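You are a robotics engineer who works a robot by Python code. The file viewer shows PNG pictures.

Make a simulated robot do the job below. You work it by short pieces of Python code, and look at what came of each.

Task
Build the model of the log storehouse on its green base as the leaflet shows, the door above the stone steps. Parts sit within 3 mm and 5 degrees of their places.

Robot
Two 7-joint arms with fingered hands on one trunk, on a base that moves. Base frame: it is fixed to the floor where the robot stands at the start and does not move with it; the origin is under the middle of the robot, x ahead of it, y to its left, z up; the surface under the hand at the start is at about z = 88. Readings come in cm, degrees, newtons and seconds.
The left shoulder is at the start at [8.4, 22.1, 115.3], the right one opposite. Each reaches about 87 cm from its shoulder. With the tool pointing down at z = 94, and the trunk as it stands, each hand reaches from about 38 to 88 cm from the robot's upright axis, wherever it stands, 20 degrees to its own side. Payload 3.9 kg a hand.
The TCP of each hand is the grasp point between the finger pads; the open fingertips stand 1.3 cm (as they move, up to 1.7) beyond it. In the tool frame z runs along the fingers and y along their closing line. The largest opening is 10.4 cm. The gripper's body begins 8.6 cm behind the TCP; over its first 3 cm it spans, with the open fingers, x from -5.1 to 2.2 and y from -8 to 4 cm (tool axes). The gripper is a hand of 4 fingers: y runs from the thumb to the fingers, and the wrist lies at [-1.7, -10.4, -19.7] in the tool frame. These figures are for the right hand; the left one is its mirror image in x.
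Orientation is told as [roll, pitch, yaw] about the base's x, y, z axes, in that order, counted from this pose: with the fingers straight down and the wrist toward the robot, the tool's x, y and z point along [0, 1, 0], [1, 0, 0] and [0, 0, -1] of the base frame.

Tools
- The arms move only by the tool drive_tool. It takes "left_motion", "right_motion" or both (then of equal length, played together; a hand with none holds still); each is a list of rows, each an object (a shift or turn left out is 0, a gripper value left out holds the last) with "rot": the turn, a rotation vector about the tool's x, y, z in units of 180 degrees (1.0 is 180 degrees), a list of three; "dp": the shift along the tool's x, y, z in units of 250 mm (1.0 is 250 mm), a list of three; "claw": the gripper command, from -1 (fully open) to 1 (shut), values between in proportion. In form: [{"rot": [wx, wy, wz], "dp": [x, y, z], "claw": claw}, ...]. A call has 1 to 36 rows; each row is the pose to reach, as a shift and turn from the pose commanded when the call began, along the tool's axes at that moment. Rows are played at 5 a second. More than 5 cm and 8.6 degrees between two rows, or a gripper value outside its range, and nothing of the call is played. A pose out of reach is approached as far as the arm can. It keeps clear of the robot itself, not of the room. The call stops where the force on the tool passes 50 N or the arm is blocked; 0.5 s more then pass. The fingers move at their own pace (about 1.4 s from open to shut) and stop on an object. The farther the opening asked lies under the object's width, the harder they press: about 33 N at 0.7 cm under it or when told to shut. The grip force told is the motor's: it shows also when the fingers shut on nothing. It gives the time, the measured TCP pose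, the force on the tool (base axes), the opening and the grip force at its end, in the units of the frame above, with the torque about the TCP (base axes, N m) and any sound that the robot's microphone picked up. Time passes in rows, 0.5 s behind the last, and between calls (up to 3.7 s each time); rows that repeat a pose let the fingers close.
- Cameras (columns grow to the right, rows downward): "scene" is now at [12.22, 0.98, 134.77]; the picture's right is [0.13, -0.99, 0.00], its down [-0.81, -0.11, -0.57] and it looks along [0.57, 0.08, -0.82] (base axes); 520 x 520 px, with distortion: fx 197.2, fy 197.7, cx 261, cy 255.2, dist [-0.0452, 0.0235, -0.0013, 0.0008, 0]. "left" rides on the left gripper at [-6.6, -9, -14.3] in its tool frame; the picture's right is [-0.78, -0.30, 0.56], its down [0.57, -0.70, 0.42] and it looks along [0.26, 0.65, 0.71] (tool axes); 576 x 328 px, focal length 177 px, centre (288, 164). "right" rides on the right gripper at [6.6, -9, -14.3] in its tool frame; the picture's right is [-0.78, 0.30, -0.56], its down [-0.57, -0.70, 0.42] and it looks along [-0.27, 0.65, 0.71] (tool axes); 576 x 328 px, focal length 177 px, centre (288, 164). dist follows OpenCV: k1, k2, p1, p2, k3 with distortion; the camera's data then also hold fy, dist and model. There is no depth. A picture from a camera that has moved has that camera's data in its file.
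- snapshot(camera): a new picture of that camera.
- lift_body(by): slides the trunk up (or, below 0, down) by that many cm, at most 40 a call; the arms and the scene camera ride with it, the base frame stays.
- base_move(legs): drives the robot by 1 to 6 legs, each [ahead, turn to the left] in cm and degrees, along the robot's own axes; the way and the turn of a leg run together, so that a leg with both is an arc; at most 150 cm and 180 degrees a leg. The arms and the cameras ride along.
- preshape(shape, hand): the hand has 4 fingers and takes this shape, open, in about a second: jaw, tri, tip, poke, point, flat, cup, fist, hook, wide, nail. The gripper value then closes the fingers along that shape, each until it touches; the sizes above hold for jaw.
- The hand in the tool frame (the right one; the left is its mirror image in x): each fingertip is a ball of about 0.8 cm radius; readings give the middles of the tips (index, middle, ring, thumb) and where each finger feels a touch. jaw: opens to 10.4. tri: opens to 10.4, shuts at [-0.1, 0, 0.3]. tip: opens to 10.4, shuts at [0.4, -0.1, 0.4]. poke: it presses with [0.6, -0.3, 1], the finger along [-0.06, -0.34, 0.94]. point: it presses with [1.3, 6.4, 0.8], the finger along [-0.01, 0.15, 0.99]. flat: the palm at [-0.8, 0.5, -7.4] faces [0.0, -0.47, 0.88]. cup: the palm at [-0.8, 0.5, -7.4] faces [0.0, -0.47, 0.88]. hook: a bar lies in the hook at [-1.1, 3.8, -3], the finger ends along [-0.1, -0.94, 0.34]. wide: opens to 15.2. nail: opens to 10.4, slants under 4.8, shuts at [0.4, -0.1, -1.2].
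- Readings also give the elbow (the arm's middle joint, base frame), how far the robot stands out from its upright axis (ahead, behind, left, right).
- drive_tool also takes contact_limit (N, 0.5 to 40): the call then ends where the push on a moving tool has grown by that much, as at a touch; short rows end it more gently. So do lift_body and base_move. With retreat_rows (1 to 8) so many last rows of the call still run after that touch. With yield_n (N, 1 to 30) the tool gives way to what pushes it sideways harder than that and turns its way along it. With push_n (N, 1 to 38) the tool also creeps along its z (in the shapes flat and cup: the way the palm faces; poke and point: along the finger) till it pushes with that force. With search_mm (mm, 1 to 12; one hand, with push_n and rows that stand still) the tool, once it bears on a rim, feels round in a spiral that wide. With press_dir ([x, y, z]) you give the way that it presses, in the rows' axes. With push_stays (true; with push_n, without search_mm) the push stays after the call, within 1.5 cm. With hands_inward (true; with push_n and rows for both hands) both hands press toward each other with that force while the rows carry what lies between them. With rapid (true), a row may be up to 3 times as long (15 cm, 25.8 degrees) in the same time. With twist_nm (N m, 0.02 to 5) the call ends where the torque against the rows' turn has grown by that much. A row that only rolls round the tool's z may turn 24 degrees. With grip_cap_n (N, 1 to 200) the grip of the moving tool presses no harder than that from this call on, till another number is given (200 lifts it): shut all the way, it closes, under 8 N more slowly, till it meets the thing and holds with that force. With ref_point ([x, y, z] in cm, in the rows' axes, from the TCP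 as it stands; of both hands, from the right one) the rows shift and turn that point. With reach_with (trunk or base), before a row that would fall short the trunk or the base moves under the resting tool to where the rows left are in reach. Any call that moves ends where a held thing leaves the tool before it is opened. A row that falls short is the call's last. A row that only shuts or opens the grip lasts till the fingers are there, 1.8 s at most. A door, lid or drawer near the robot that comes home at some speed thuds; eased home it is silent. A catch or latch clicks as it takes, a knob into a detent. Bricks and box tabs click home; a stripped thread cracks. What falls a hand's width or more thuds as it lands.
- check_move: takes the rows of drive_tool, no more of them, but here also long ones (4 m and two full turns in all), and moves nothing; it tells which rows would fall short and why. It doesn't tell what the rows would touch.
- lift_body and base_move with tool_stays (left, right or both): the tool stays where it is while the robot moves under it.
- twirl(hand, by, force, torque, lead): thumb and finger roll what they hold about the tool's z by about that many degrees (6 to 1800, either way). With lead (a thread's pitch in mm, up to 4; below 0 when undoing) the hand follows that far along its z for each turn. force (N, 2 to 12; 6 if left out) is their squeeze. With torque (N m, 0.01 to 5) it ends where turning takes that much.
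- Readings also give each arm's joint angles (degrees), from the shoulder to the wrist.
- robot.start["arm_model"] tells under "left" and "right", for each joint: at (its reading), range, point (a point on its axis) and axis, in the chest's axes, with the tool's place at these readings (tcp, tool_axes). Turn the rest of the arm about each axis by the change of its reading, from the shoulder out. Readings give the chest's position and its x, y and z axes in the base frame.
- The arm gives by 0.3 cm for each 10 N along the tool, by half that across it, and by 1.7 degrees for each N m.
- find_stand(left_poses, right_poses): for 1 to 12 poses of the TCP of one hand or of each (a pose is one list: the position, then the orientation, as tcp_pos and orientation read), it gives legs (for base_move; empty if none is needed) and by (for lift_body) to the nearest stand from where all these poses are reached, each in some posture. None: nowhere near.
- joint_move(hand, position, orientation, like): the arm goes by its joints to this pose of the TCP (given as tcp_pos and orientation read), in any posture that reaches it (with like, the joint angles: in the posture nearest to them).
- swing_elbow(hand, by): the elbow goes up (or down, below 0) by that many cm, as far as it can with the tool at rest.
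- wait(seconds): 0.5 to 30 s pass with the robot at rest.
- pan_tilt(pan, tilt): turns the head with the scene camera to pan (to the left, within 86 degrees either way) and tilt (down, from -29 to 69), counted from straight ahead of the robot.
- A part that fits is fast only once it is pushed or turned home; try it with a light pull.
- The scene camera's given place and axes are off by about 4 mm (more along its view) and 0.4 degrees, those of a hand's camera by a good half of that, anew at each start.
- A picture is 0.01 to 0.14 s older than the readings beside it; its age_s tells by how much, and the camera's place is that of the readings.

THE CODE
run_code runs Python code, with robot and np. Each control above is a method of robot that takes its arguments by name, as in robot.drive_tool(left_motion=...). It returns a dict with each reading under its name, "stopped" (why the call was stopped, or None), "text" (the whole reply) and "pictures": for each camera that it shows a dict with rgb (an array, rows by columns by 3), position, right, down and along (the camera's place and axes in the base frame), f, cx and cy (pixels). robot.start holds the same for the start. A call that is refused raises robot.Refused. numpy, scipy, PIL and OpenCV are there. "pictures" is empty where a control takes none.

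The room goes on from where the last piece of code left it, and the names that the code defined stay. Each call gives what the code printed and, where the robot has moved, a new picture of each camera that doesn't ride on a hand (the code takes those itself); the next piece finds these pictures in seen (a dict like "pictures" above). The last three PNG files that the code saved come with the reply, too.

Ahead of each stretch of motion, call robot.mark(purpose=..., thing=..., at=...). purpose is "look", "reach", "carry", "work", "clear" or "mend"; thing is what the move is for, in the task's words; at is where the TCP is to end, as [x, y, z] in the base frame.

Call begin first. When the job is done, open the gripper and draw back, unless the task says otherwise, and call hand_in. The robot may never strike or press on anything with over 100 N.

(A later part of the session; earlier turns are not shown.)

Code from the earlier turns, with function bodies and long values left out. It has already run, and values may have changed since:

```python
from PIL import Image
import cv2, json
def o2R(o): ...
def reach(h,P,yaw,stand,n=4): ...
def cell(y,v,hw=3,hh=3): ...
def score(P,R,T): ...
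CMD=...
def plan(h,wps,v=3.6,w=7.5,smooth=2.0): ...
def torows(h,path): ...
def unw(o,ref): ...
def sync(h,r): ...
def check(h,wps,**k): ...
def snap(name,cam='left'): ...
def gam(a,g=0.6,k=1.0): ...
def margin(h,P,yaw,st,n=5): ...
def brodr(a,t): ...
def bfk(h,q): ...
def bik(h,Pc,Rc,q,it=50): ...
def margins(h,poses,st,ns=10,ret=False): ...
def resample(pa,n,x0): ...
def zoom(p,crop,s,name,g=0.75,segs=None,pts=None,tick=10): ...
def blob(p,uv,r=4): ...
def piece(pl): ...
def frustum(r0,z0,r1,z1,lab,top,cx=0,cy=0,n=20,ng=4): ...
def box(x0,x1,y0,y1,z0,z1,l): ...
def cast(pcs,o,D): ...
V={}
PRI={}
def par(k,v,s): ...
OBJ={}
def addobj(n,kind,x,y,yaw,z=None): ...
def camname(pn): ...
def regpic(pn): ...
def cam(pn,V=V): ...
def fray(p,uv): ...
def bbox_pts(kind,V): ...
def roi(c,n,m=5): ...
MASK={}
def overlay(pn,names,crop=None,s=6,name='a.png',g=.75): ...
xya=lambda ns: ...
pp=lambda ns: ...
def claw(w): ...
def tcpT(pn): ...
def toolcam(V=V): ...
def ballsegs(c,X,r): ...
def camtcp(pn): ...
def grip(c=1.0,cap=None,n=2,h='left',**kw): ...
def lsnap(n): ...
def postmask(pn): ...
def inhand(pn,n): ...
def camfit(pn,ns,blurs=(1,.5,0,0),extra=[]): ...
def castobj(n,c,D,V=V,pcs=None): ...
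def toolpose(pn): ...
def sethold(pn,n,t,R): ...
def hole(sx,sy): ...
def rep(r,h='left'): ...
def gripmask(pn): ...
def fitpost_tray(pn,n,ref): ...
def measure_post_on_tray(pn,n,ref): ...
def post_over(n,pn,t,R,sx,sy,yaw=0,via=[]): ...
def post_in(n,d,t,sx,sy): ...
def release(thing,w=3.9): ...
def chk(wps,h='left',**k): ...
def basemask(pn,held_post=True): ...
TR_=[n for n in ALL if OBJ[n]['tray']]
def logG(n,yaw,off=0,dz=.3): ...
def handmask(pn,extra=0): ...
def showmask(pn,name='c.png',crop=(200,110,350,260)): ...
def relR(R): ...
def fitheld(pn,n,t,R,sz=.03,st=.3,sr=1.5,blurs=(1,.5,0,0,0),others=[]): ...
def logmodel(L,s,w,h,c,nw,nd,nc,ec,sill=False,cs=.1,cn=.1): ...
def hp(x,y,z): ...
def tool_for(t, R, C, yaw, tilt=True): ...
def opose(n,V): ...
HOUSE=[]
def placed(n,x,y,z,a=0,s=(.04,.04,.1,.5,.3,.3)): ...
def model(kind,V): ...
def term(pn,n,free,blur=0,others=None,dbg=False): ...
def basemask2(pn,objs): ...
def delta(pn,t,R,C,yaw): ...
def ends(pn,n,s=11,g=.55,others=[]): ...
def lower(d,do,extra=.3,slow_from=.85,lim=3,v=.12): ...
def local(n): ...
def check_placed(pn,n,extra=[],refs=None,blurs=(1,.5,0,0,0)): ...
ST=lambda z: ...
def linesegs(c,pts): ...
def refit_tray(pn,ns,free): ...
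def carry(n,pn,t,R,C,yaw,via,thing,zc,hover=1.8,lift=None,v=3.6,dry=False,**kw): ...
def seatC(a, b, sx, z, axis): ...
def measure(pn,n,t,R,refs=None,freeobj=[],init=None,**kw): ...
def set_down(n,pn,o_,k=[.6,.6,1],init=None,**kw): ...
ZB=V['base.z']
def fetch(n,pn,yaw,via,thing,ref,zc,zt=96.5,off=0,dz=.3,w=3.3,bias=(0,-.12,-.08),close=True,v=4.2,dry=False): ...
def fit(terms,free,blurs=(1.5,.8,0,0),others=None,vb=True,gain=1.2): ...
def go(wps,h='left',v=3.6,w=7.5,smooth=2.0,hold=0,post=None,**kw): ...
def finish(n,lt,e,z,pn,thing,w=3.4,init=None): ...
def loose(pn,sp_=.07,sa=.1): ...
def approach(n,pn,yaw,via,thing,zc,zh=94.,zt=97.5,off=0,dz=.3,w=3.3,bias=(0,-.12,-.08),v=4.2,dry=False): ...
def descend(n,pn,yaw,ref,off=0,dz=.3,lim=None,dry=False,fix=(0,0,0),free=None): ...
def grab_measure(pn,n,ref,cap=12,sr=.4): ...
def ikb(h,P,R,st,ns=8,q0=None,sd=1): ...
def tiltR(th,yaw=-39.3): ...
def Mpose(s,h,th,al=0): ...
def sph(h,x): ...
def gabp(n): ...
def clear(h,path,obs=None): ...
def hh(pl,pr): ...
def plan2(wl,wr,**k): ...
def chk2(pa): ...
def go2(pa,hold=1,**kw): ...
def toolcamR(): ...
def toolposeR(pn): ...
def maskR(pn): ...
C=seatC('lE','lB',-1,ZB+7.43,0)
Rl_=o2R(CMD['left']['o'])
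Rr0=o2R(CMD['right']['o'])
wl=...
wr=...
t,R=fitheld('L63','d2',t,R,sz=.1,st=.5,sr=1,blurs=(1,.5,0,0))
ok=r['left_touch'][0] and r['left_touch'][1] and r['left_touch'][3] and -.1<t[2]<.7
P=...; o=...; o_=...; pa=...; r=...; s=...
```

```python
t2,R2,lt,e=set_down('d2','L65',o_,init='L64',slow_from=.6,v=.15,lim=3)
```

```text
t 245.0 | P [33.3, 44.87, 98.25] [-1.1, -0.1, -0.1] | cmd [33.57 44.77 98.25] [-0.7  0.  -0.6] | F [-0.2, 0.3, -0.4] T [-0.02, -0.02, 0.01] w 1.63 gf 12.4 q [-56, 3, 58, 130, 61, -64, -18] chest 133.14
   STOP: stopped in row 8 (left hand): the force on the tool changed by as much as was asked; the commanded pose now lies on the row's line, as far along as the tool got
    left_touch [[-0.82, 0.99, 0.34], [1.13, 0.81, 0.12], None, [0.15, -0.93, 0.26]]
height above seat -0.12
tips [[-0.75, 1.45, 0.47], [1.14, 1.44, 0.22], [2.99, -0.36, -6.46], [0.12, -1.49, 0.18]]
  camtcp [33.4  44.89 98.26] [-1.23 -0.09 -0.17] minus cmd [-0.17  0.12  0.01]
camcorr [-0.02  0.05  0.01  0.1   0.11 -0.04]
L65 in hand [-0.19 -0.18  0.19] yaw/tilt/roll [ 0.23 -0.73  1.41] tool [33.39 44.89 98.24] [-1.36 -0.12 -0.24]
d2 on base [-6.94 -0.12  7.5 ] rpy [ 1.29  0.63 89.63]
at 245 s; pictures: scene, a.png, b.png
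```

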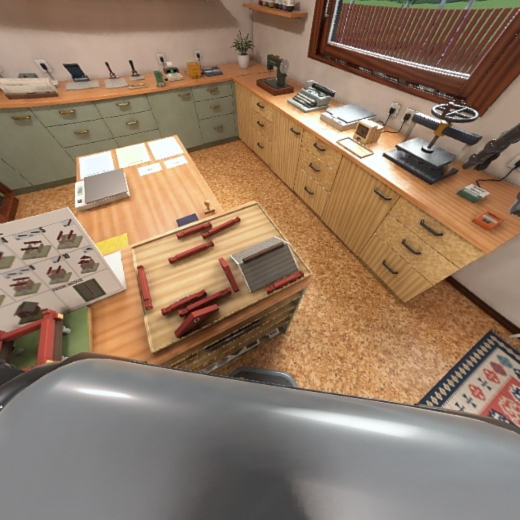

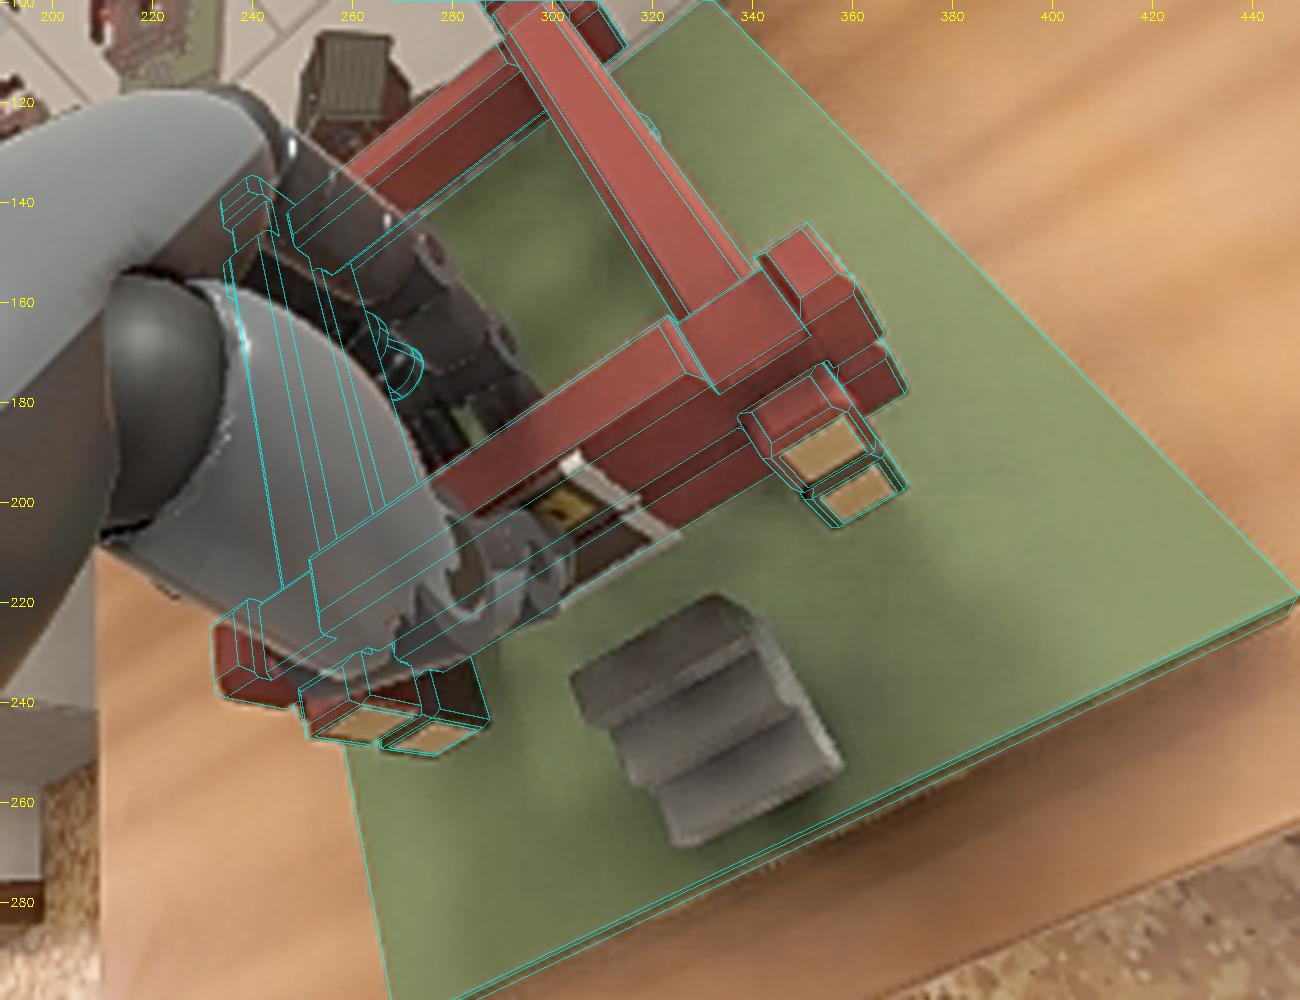

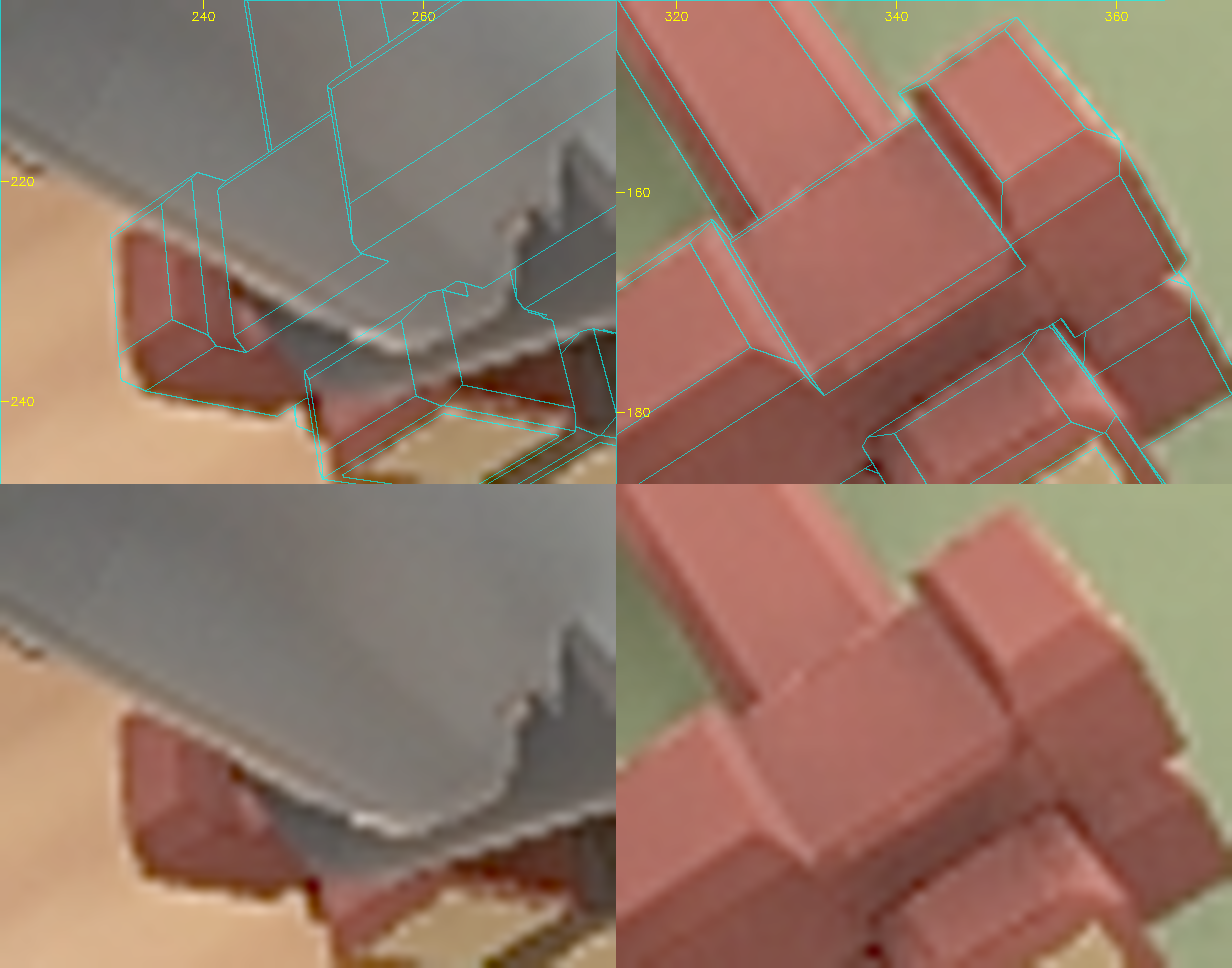

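```python
finish('d2',lt,[0,0,90],7.43,'L66','front log with the yellow lock',init='L65')
Image.fromarray(ends('L66','d2',others=HOUSE)).save('b.png')
```

```text
t 247.1 | P [33.32, 44.88, 98.21] [-1.1, -0.1, -0.1] | cmd [33.57 44.77 98.25] [-0.7  0.  -0.6] | F [0.14, 0.25, 0.24] T [0.03, 0.01, -0.02] w 3.45 gf 0.1 q [-56, 3, 58, 130, 61, -64, -18] chest 133.14
  camtcp [33.41 44.9  98.23] [-1.21 -0.07 -0.17] minus cmd [-0.16  0.13 -0.02]
d2 on base [-6.93 -0.12  7.45] rpy [ 0.06  0.03 90.13]
at 247 s; pictures: scene, c.png, b.png
```

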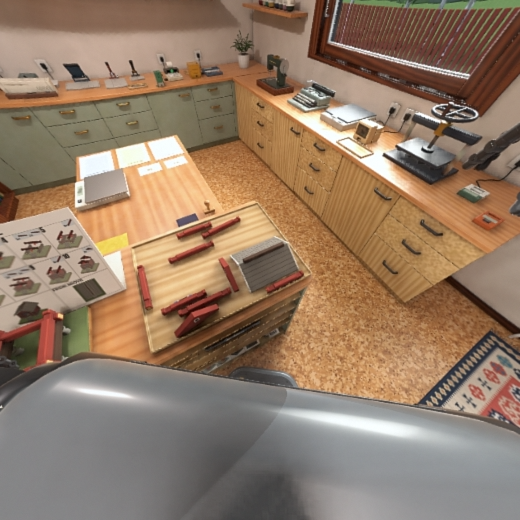

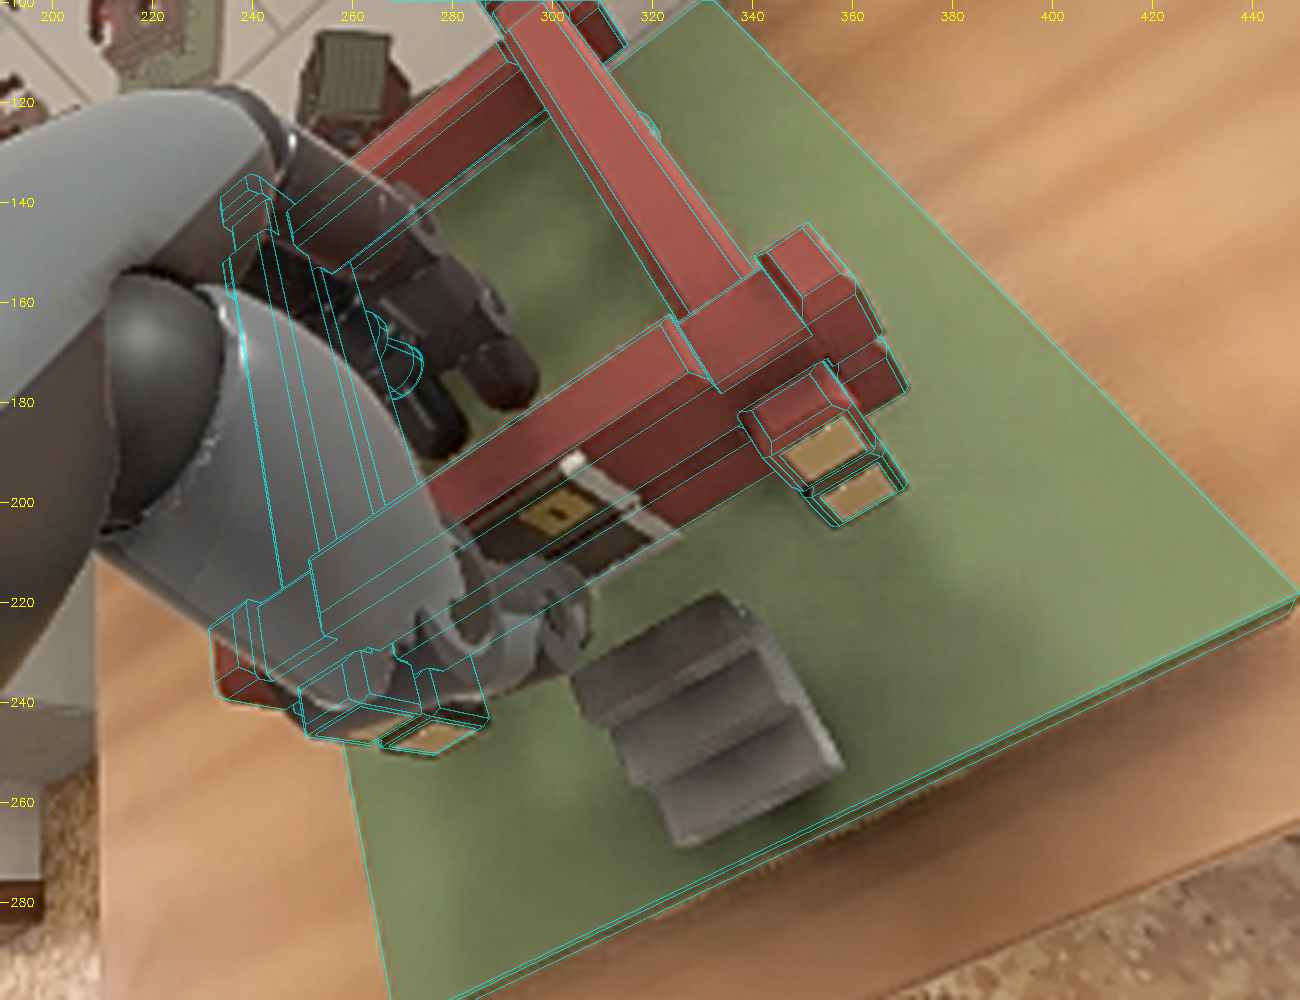

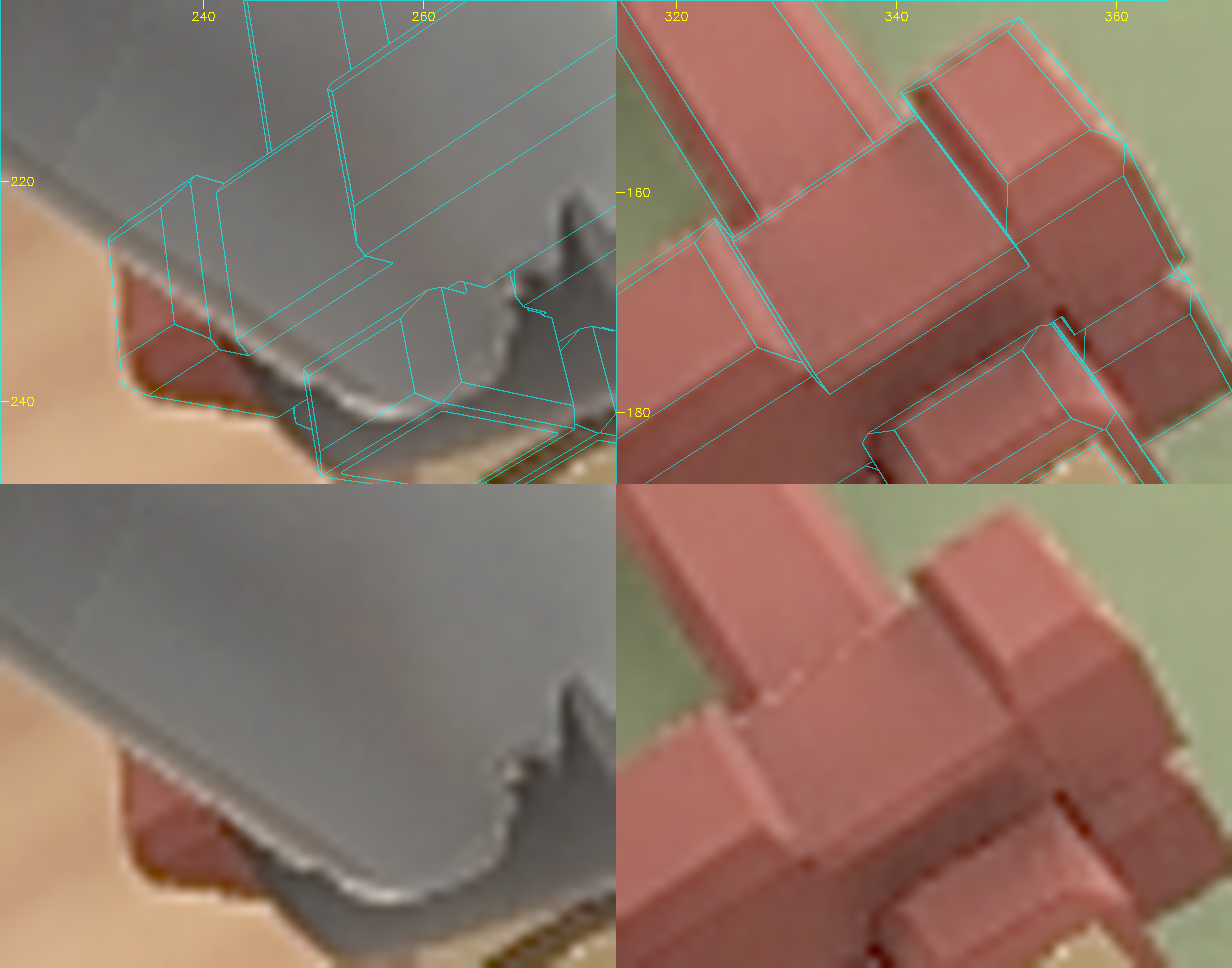

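```python
G,a=approach('sB','L67',0,[dict(P=[43,39,103]),dict(P=[49,15,102]),dict(P=[62,-3,99])],'plain short log',102.5,zh=93.2,dz=.15,w=3.1)
descend('sB','L67',0,['lD','lC'],dz=.15,dry=True);overlay('L67',TR_,(190,100,450,300),5,'a.png')
```

```text
OK [66.42 -8.16 90.24] -1.2934638128825326
t 254.2 | P [66.34, -7.97, 93.46] [-0.3, 0.1, -0.9] | cmd [66.42 -8.16 93.2 ] [ 0.   0.  -1.3] | F [-0.1, -0.6, -0.4] T [0.01, -0.01, 0.02] w 3.25 gf 0.1 q [20, 19, -8, 81, -4, -72, 48] chest 133.14
elbow [27.55, 13.73, 108.5] tips [[-0.91, 2.26, 0.35], [1.14, 2.29, 0.36], [2.99, -0.75, -5.42], [0.01, -2.39, 0.27]]
  camtcp [66.31 -7.88 93.46] [-0.28  0.16 -0.96] minus cmd [-0.11  0.28  0.26]
sB [66.56 -7.89 89.82] 88.41
shift [ 0.13 -0.07 -3.1 ] turn -1.68
at 255 s; pictures: scene, b.png, a.png
```

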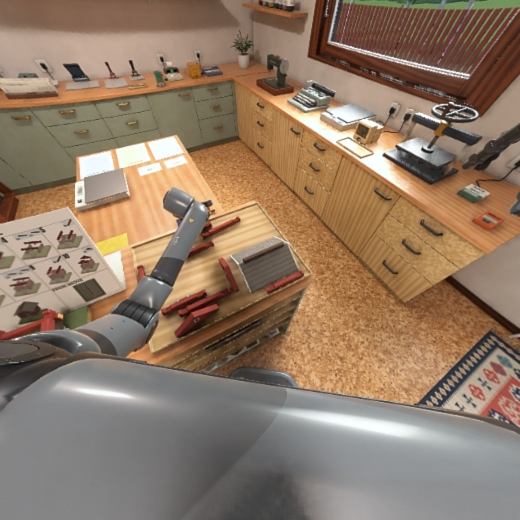

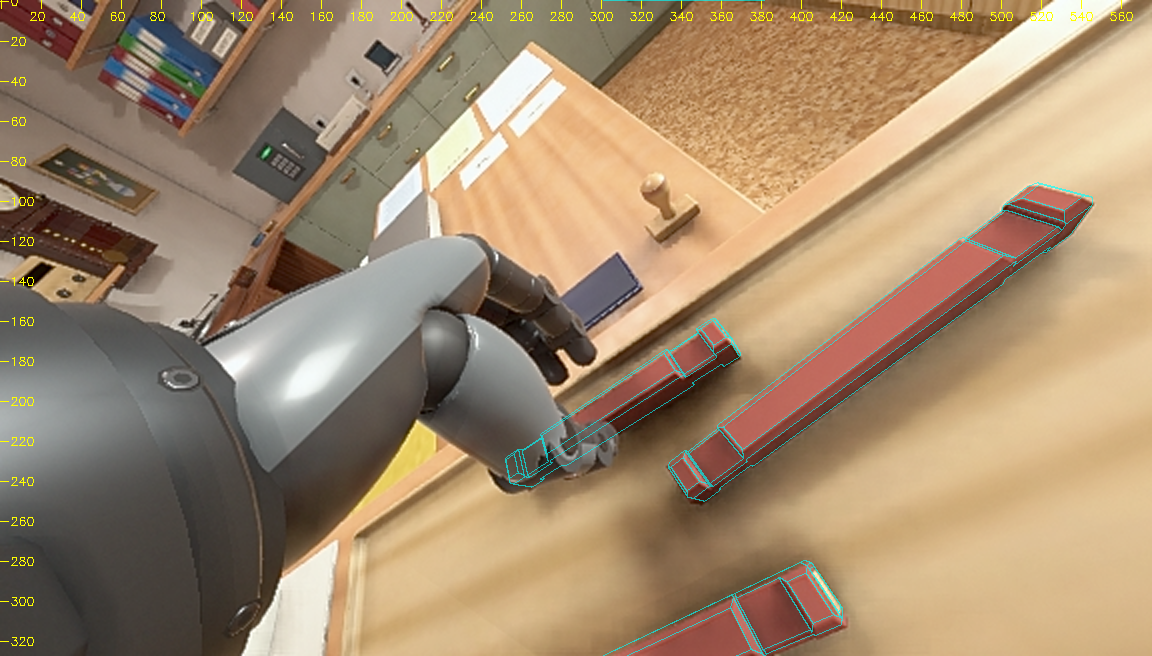

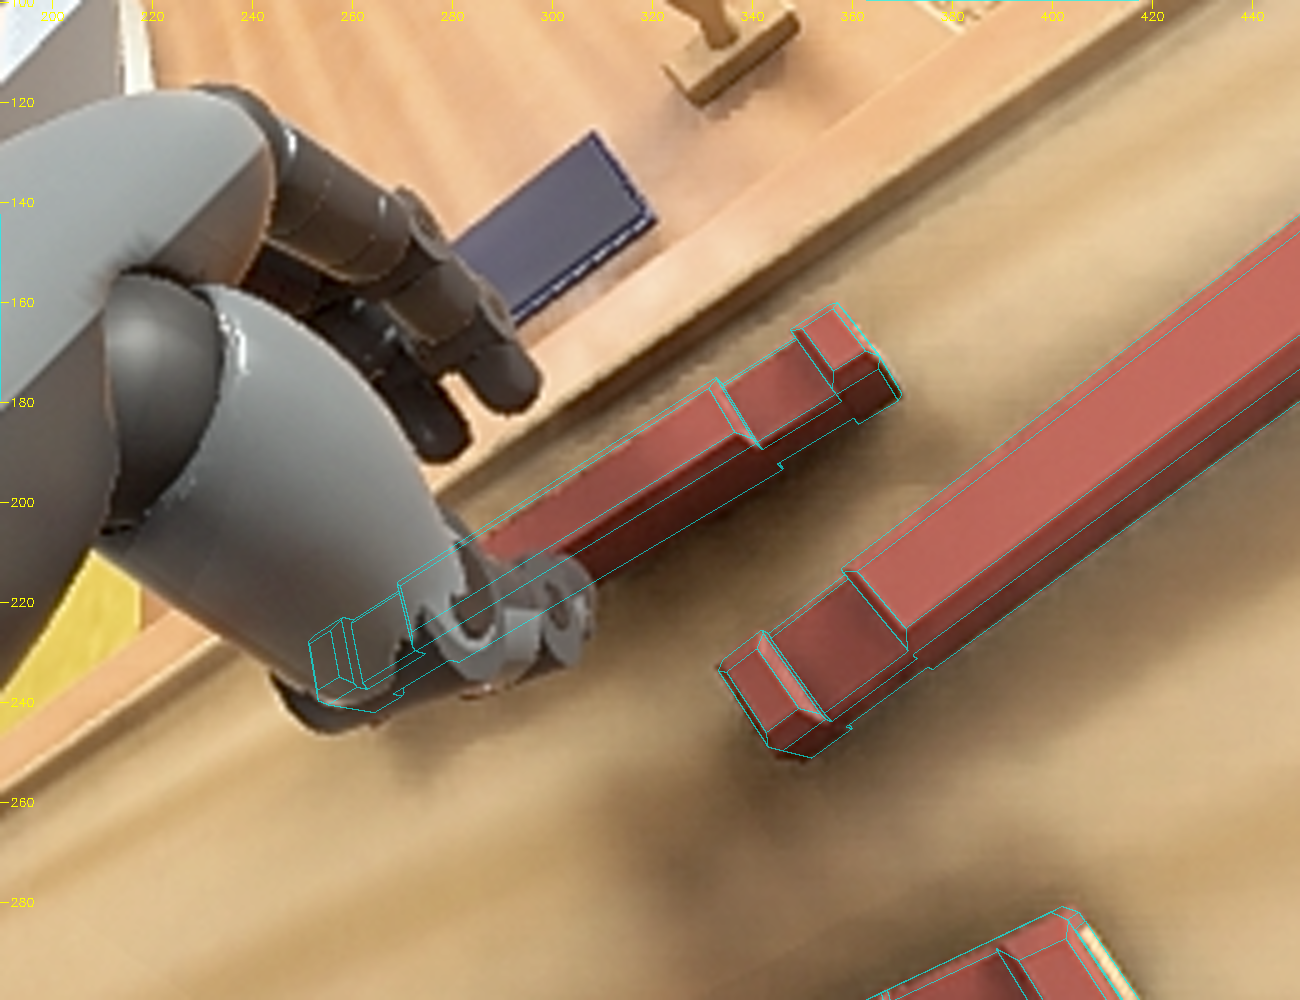

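```python
descend('sB','L67',0,['lD','lC'],dz=.15,fix=(-.05,0,0))
h_=grab_measure('L68','sB',['lD','lC'])
```

```text
sB [66.52 -7.87 89.82] 88.7
shift [ 0.02 -0.04 -3.1 ] turn -1.34
t 259.2 | P [66.36, -8.03, 90.36] [-0.2, 0.0, -2.5] | cmd [66.45 -8.2  90.1 ] [ 0.   0.  -2.6] | F [0.05, -0.14, 0.02] T [-0.01, -0.02, -0.01] w 1.44 gf 12.2 q [20, 20, -9, 77, -4, -67, 48] chest 132.89
    left_touch [[-0.79, 0.77, 0.39], [1.05, 0.76, 0.21], None, [-0.02, -1.09, 0.23]]
tips [[-0.83, 1.33, 0.4], [1.09, 1.22, 0.32], [2.98, -0.73, -5.64], [-0.04, -1.68, 0.2]]
  camtcp [66.43 -8.1  90.34] [-0.31  0.1  -2.47] minus cmd [-0.01  0.11  0.23]
L68 in hand [ 0.24 -0.27  0.46] yaw/tilt/roll [-0.35 -0.5   0.04] tool [66.41 -8.07 90.28] [-0.53  0.15 -2.65]
at 260 s; pictures: scene, a.png
```

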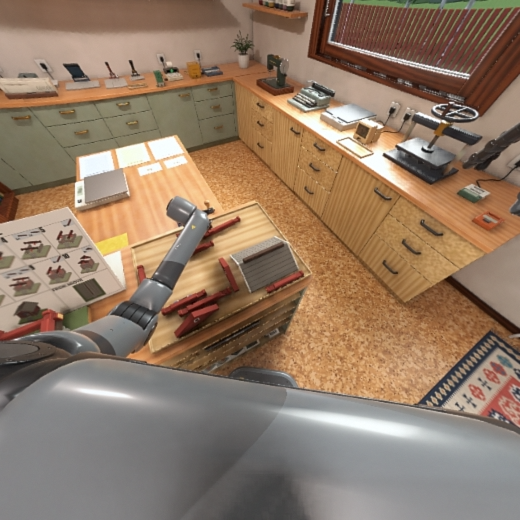

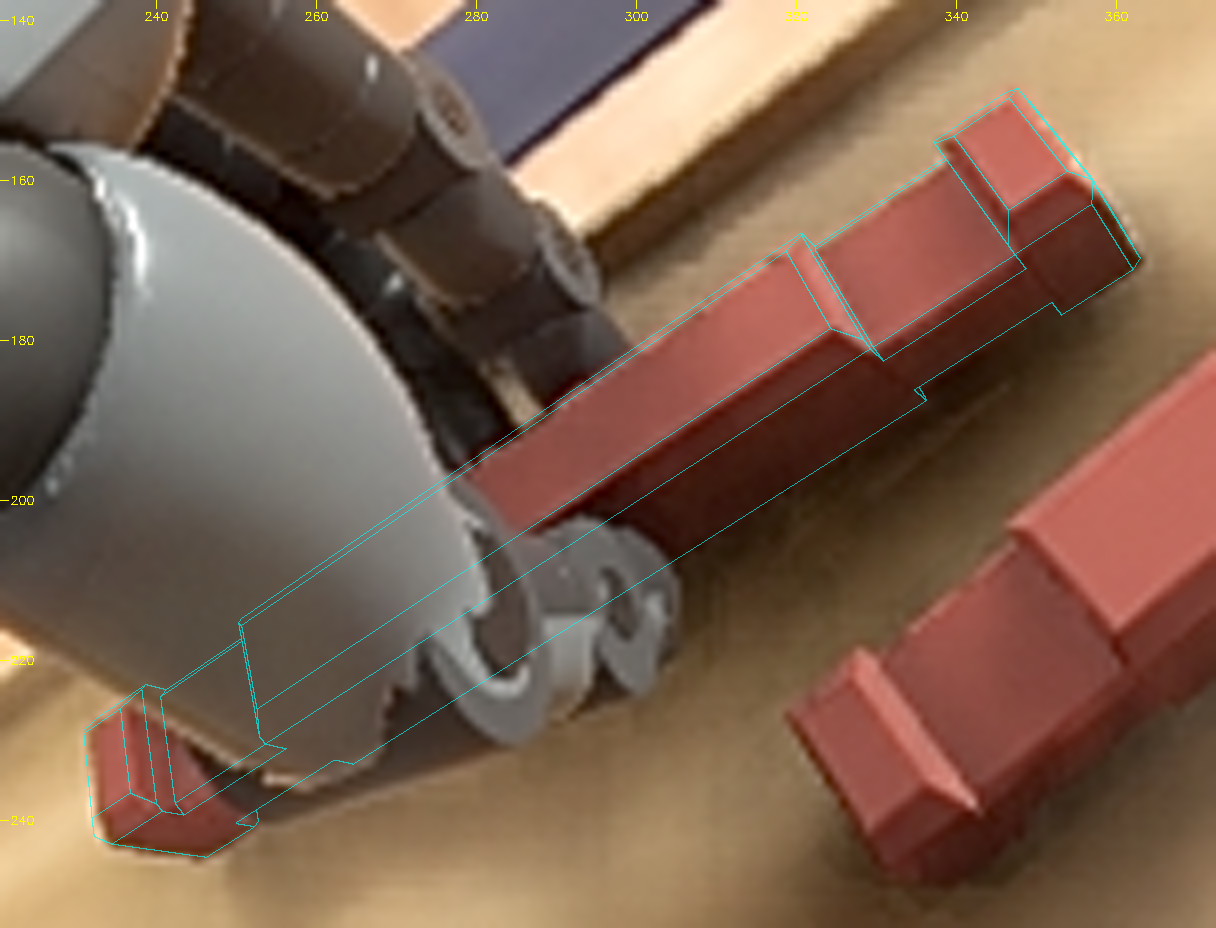

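```python
t,R=h_
C=seatC('lE','lB',1,ZB+7.43,0);print(C)
via=[dict(P=[50,13,101]),dict(P=[47,30,102])]
o_=carry('sB','L69',t,R,C,0,via,'plain short log',102,hover=1.3,lift=95.5,v=4.2)
```

```text
notches [47.21 50.3 ] [47.16 39.28] span 11.02 z 96.78
[47.19 44.79 97.98]
OK
t 266.1 | P [47.22, 44.74, 99.76] [-0.6, 0.0, -0.2] | cmd [47.46 44.55 99.74] [-0.5  0.  -0.5] | F [0.5, 0.5, -1.2] T [-0.03, -0.01, 0.03] w 1.12 gf 12.2 q [-43, 25, 53, 116, 54, -65, -4] chest 132.97
    left_touch [[-0.78, 0.7, 0.48], [1.1, 0.64, 0.4], None, [0.0, -1.2, 0.28]]
elbow [3.49, 36.41, 114.51] tips [[-0.81, 1.2, 0.38], [1.12, 1.24, 0.43], [2.96, -0.41, -6.45], [-0.06, -1.7, 0.33]]
  camtcp [47.25 44.61 99.64] [-0.71 -0.02 -0.41] minus cmd [-0.21  0.06 -0.1 ]
camcorr [-0.15  0.04  0.03 -0.06  0.09  0.03]
L69 in hand [ 0.21 -0.35  0.46] yaw/tilt/roll [-0.8  -0.37  0.27] tool [47.27 44.75 99.67] [-0.73  0.08 -0.43]
delta [ 0.27 -0.18 -1.23] dori [ 0.36 -0.08 -0.47]
at 267 s; pictures: scene, a.png
```

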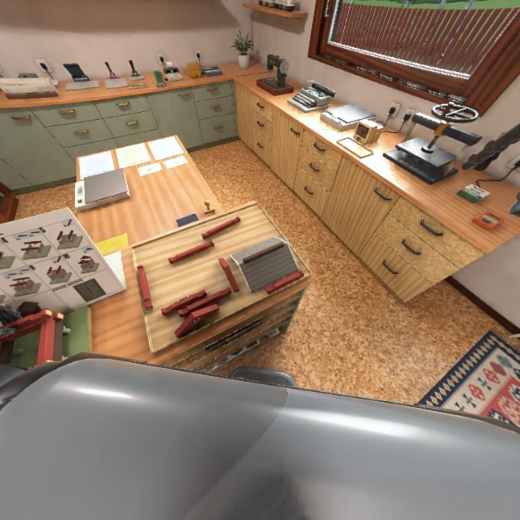

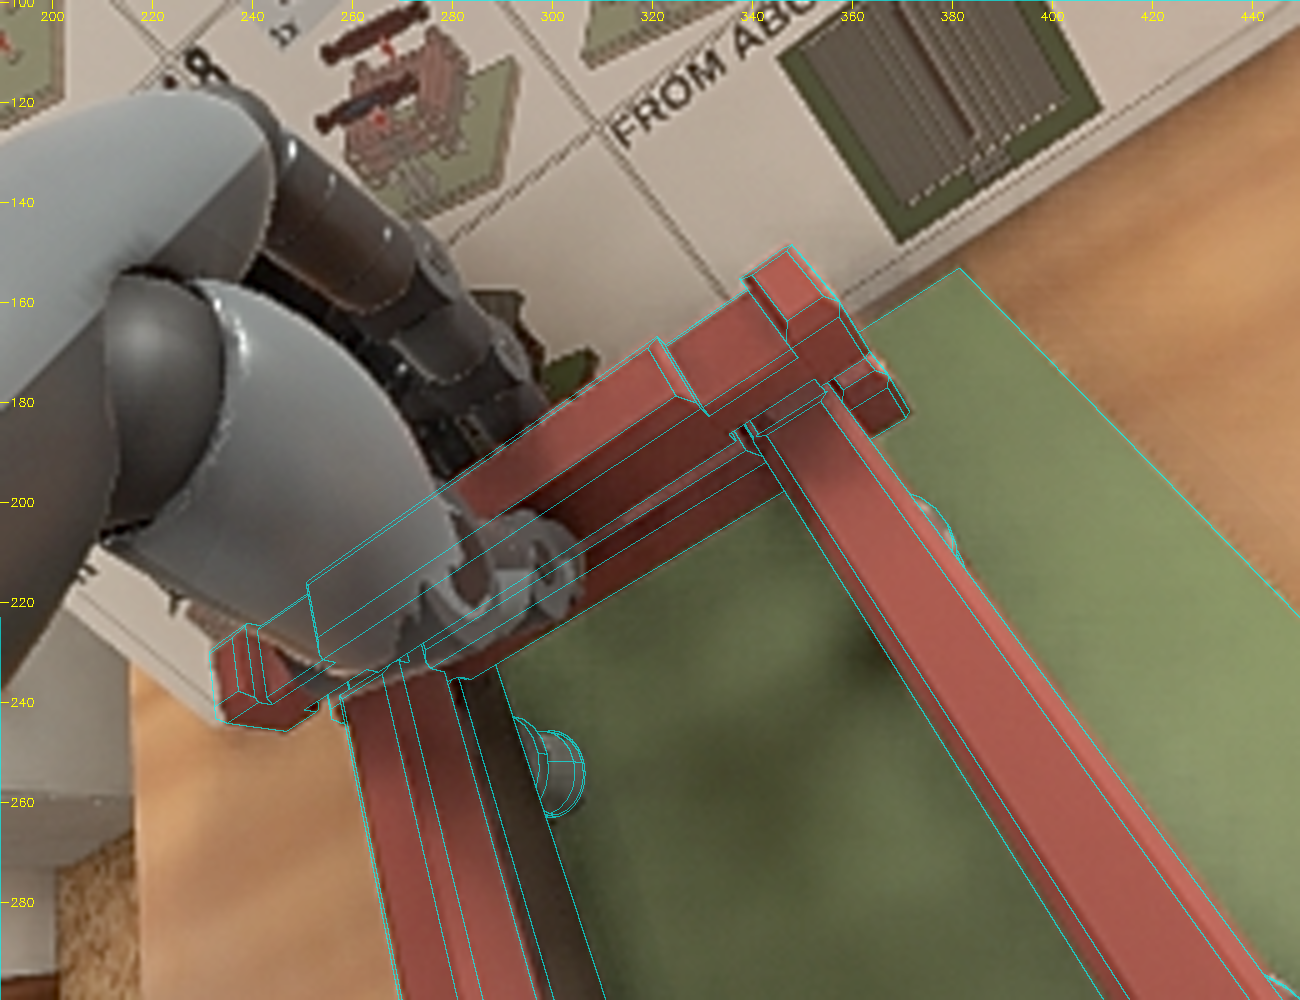

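```python
t2,R2,lt,e=set_down('sB','L70',o_,init='L69',slow_from=.7,v=.15,lim=3)
```

```text
t 271.1 | P [47.44, 44.68, 98.62] [-0.5, 0.0, -0.7] | cmd [47.72 44.37 98.62] [-0.3 -0.  -0.9] | F [-0.4, 0.1, 1.2] T [0.02, -0.02, -0.02] w 1.13 gf 11.8 q [-42, 25, 52, 114, 53, -64, -5] chest 132.97
   STOP: stopped in row 10 (left hand): the force on the tool changed by as much as was asked; the commanded pose now lies on the row's line, as far along as the tool got
    left_touch [[-0.75, 0.72, 0.42], [1.16, 0.72, 0.39], None, [-0.04, -1.06, 0.29]]
height above seat 0.11
tips [[-0.81, 1.2, 0.38], [1.16, 1.35, 0.47], [2.96, -0.41, -6.45], [-0.06, -1.7, 0.33]]
  camtcp [47.48 44.42 98.52] [-0.57  0.   -0.93] minus cmd [-0.24  0.05 -0.1 ]
camcorr [-0.22  0.06  0.01  0.01  0.16  0.02]
L70 in hand [ 0.23 -0.32  0.48] yaw/tilt/roll [ 0.09 -0.01  0.67] tool [47.5  44.59 98.59] [-0.67  0.09 -1.01]
sB on base [7.04 0.02 7.56] rpy [ 0.76  0.66 89.  ]
at 272 s; pictures: scene, a.png, b.png
```

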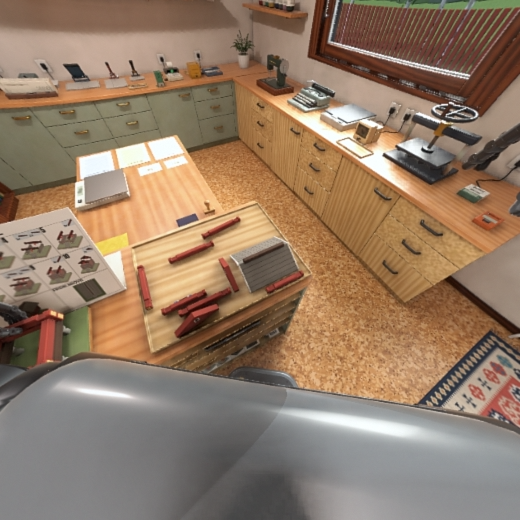

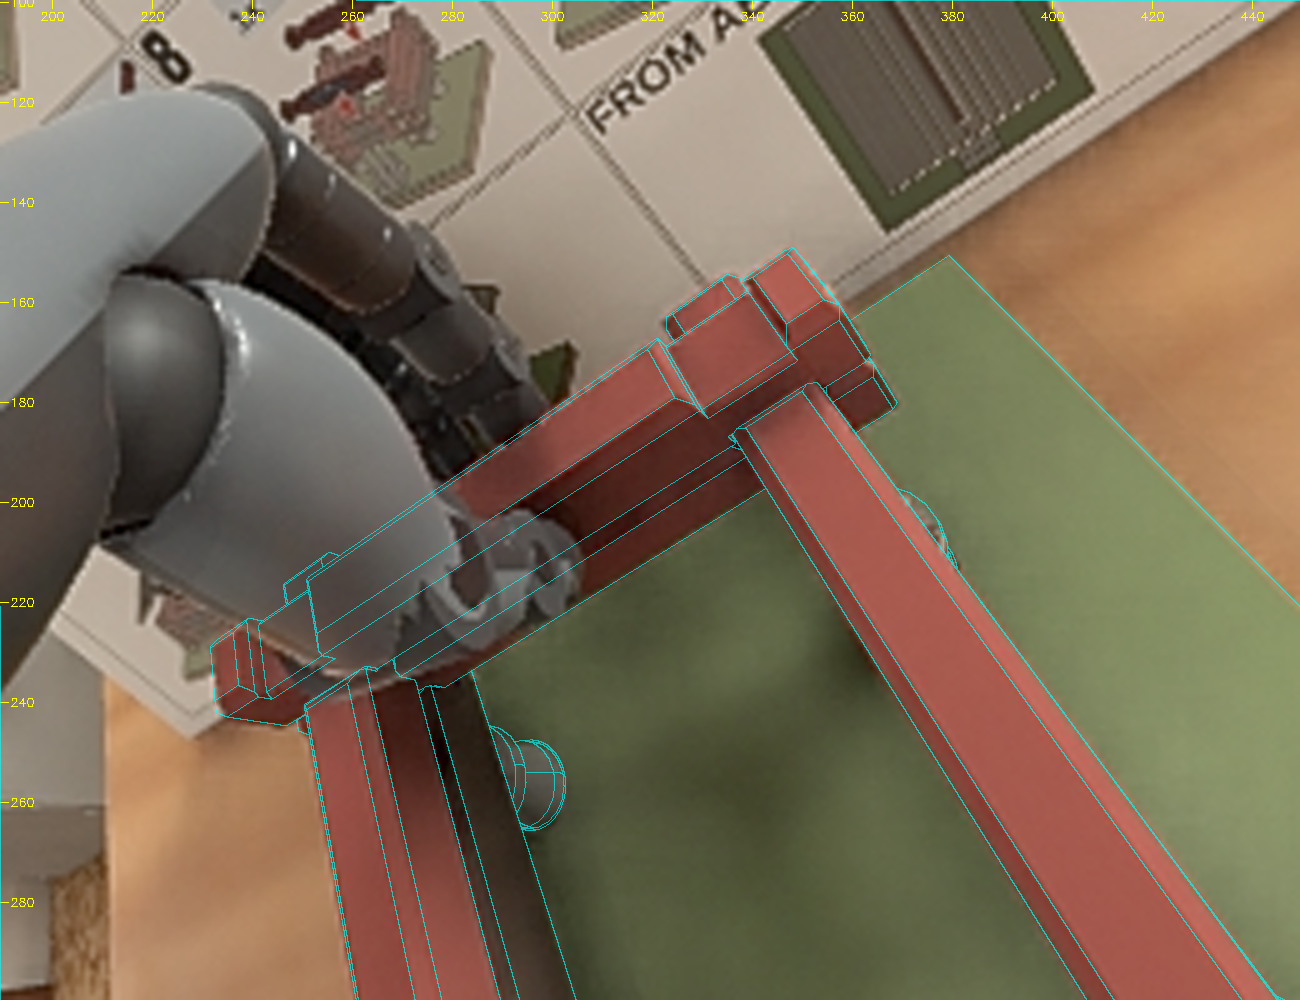

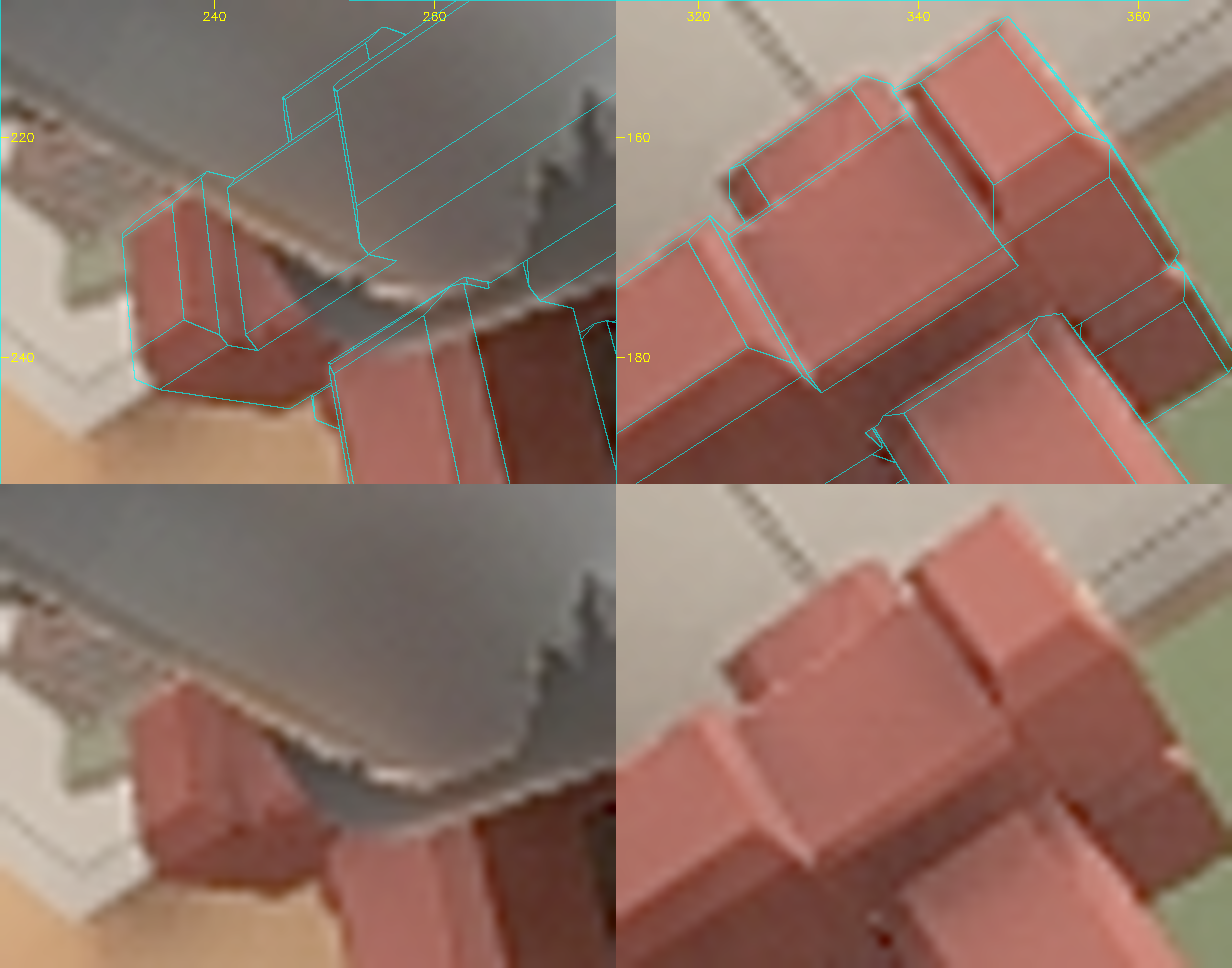

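```python
finish('sB',lt,[0,0,89.8],7.43,'L71','plain short log',init='L70')
Image.fromarray(ends('L71','sB',others=HOUSE)).save('b.png')
```

```text
t 273.4 | P [47.46, 44.67, 98.58] [-0.5, 0.0, -0.7] | cmd [47.72 44.37 98.62] [-0.3 -0.  -0.9] | F [-0.18, 0.03, 0.42] T [-0.02, 0.0, 0.03] w 3.22 gf 0.0 q [-42, 25, 52, 114, 53, -64, -5] chest 132.97
  camtcp [47.5  44.42 98.49] [-0.58  0.02 -0.92] minus cmd [-0.23  0.04 -0.13]
sB on base [7.09 0.04 7.46] rpy [ 0.07  0.03 89.45]
at 274 s; pictures: scene, c.png, b.png
```

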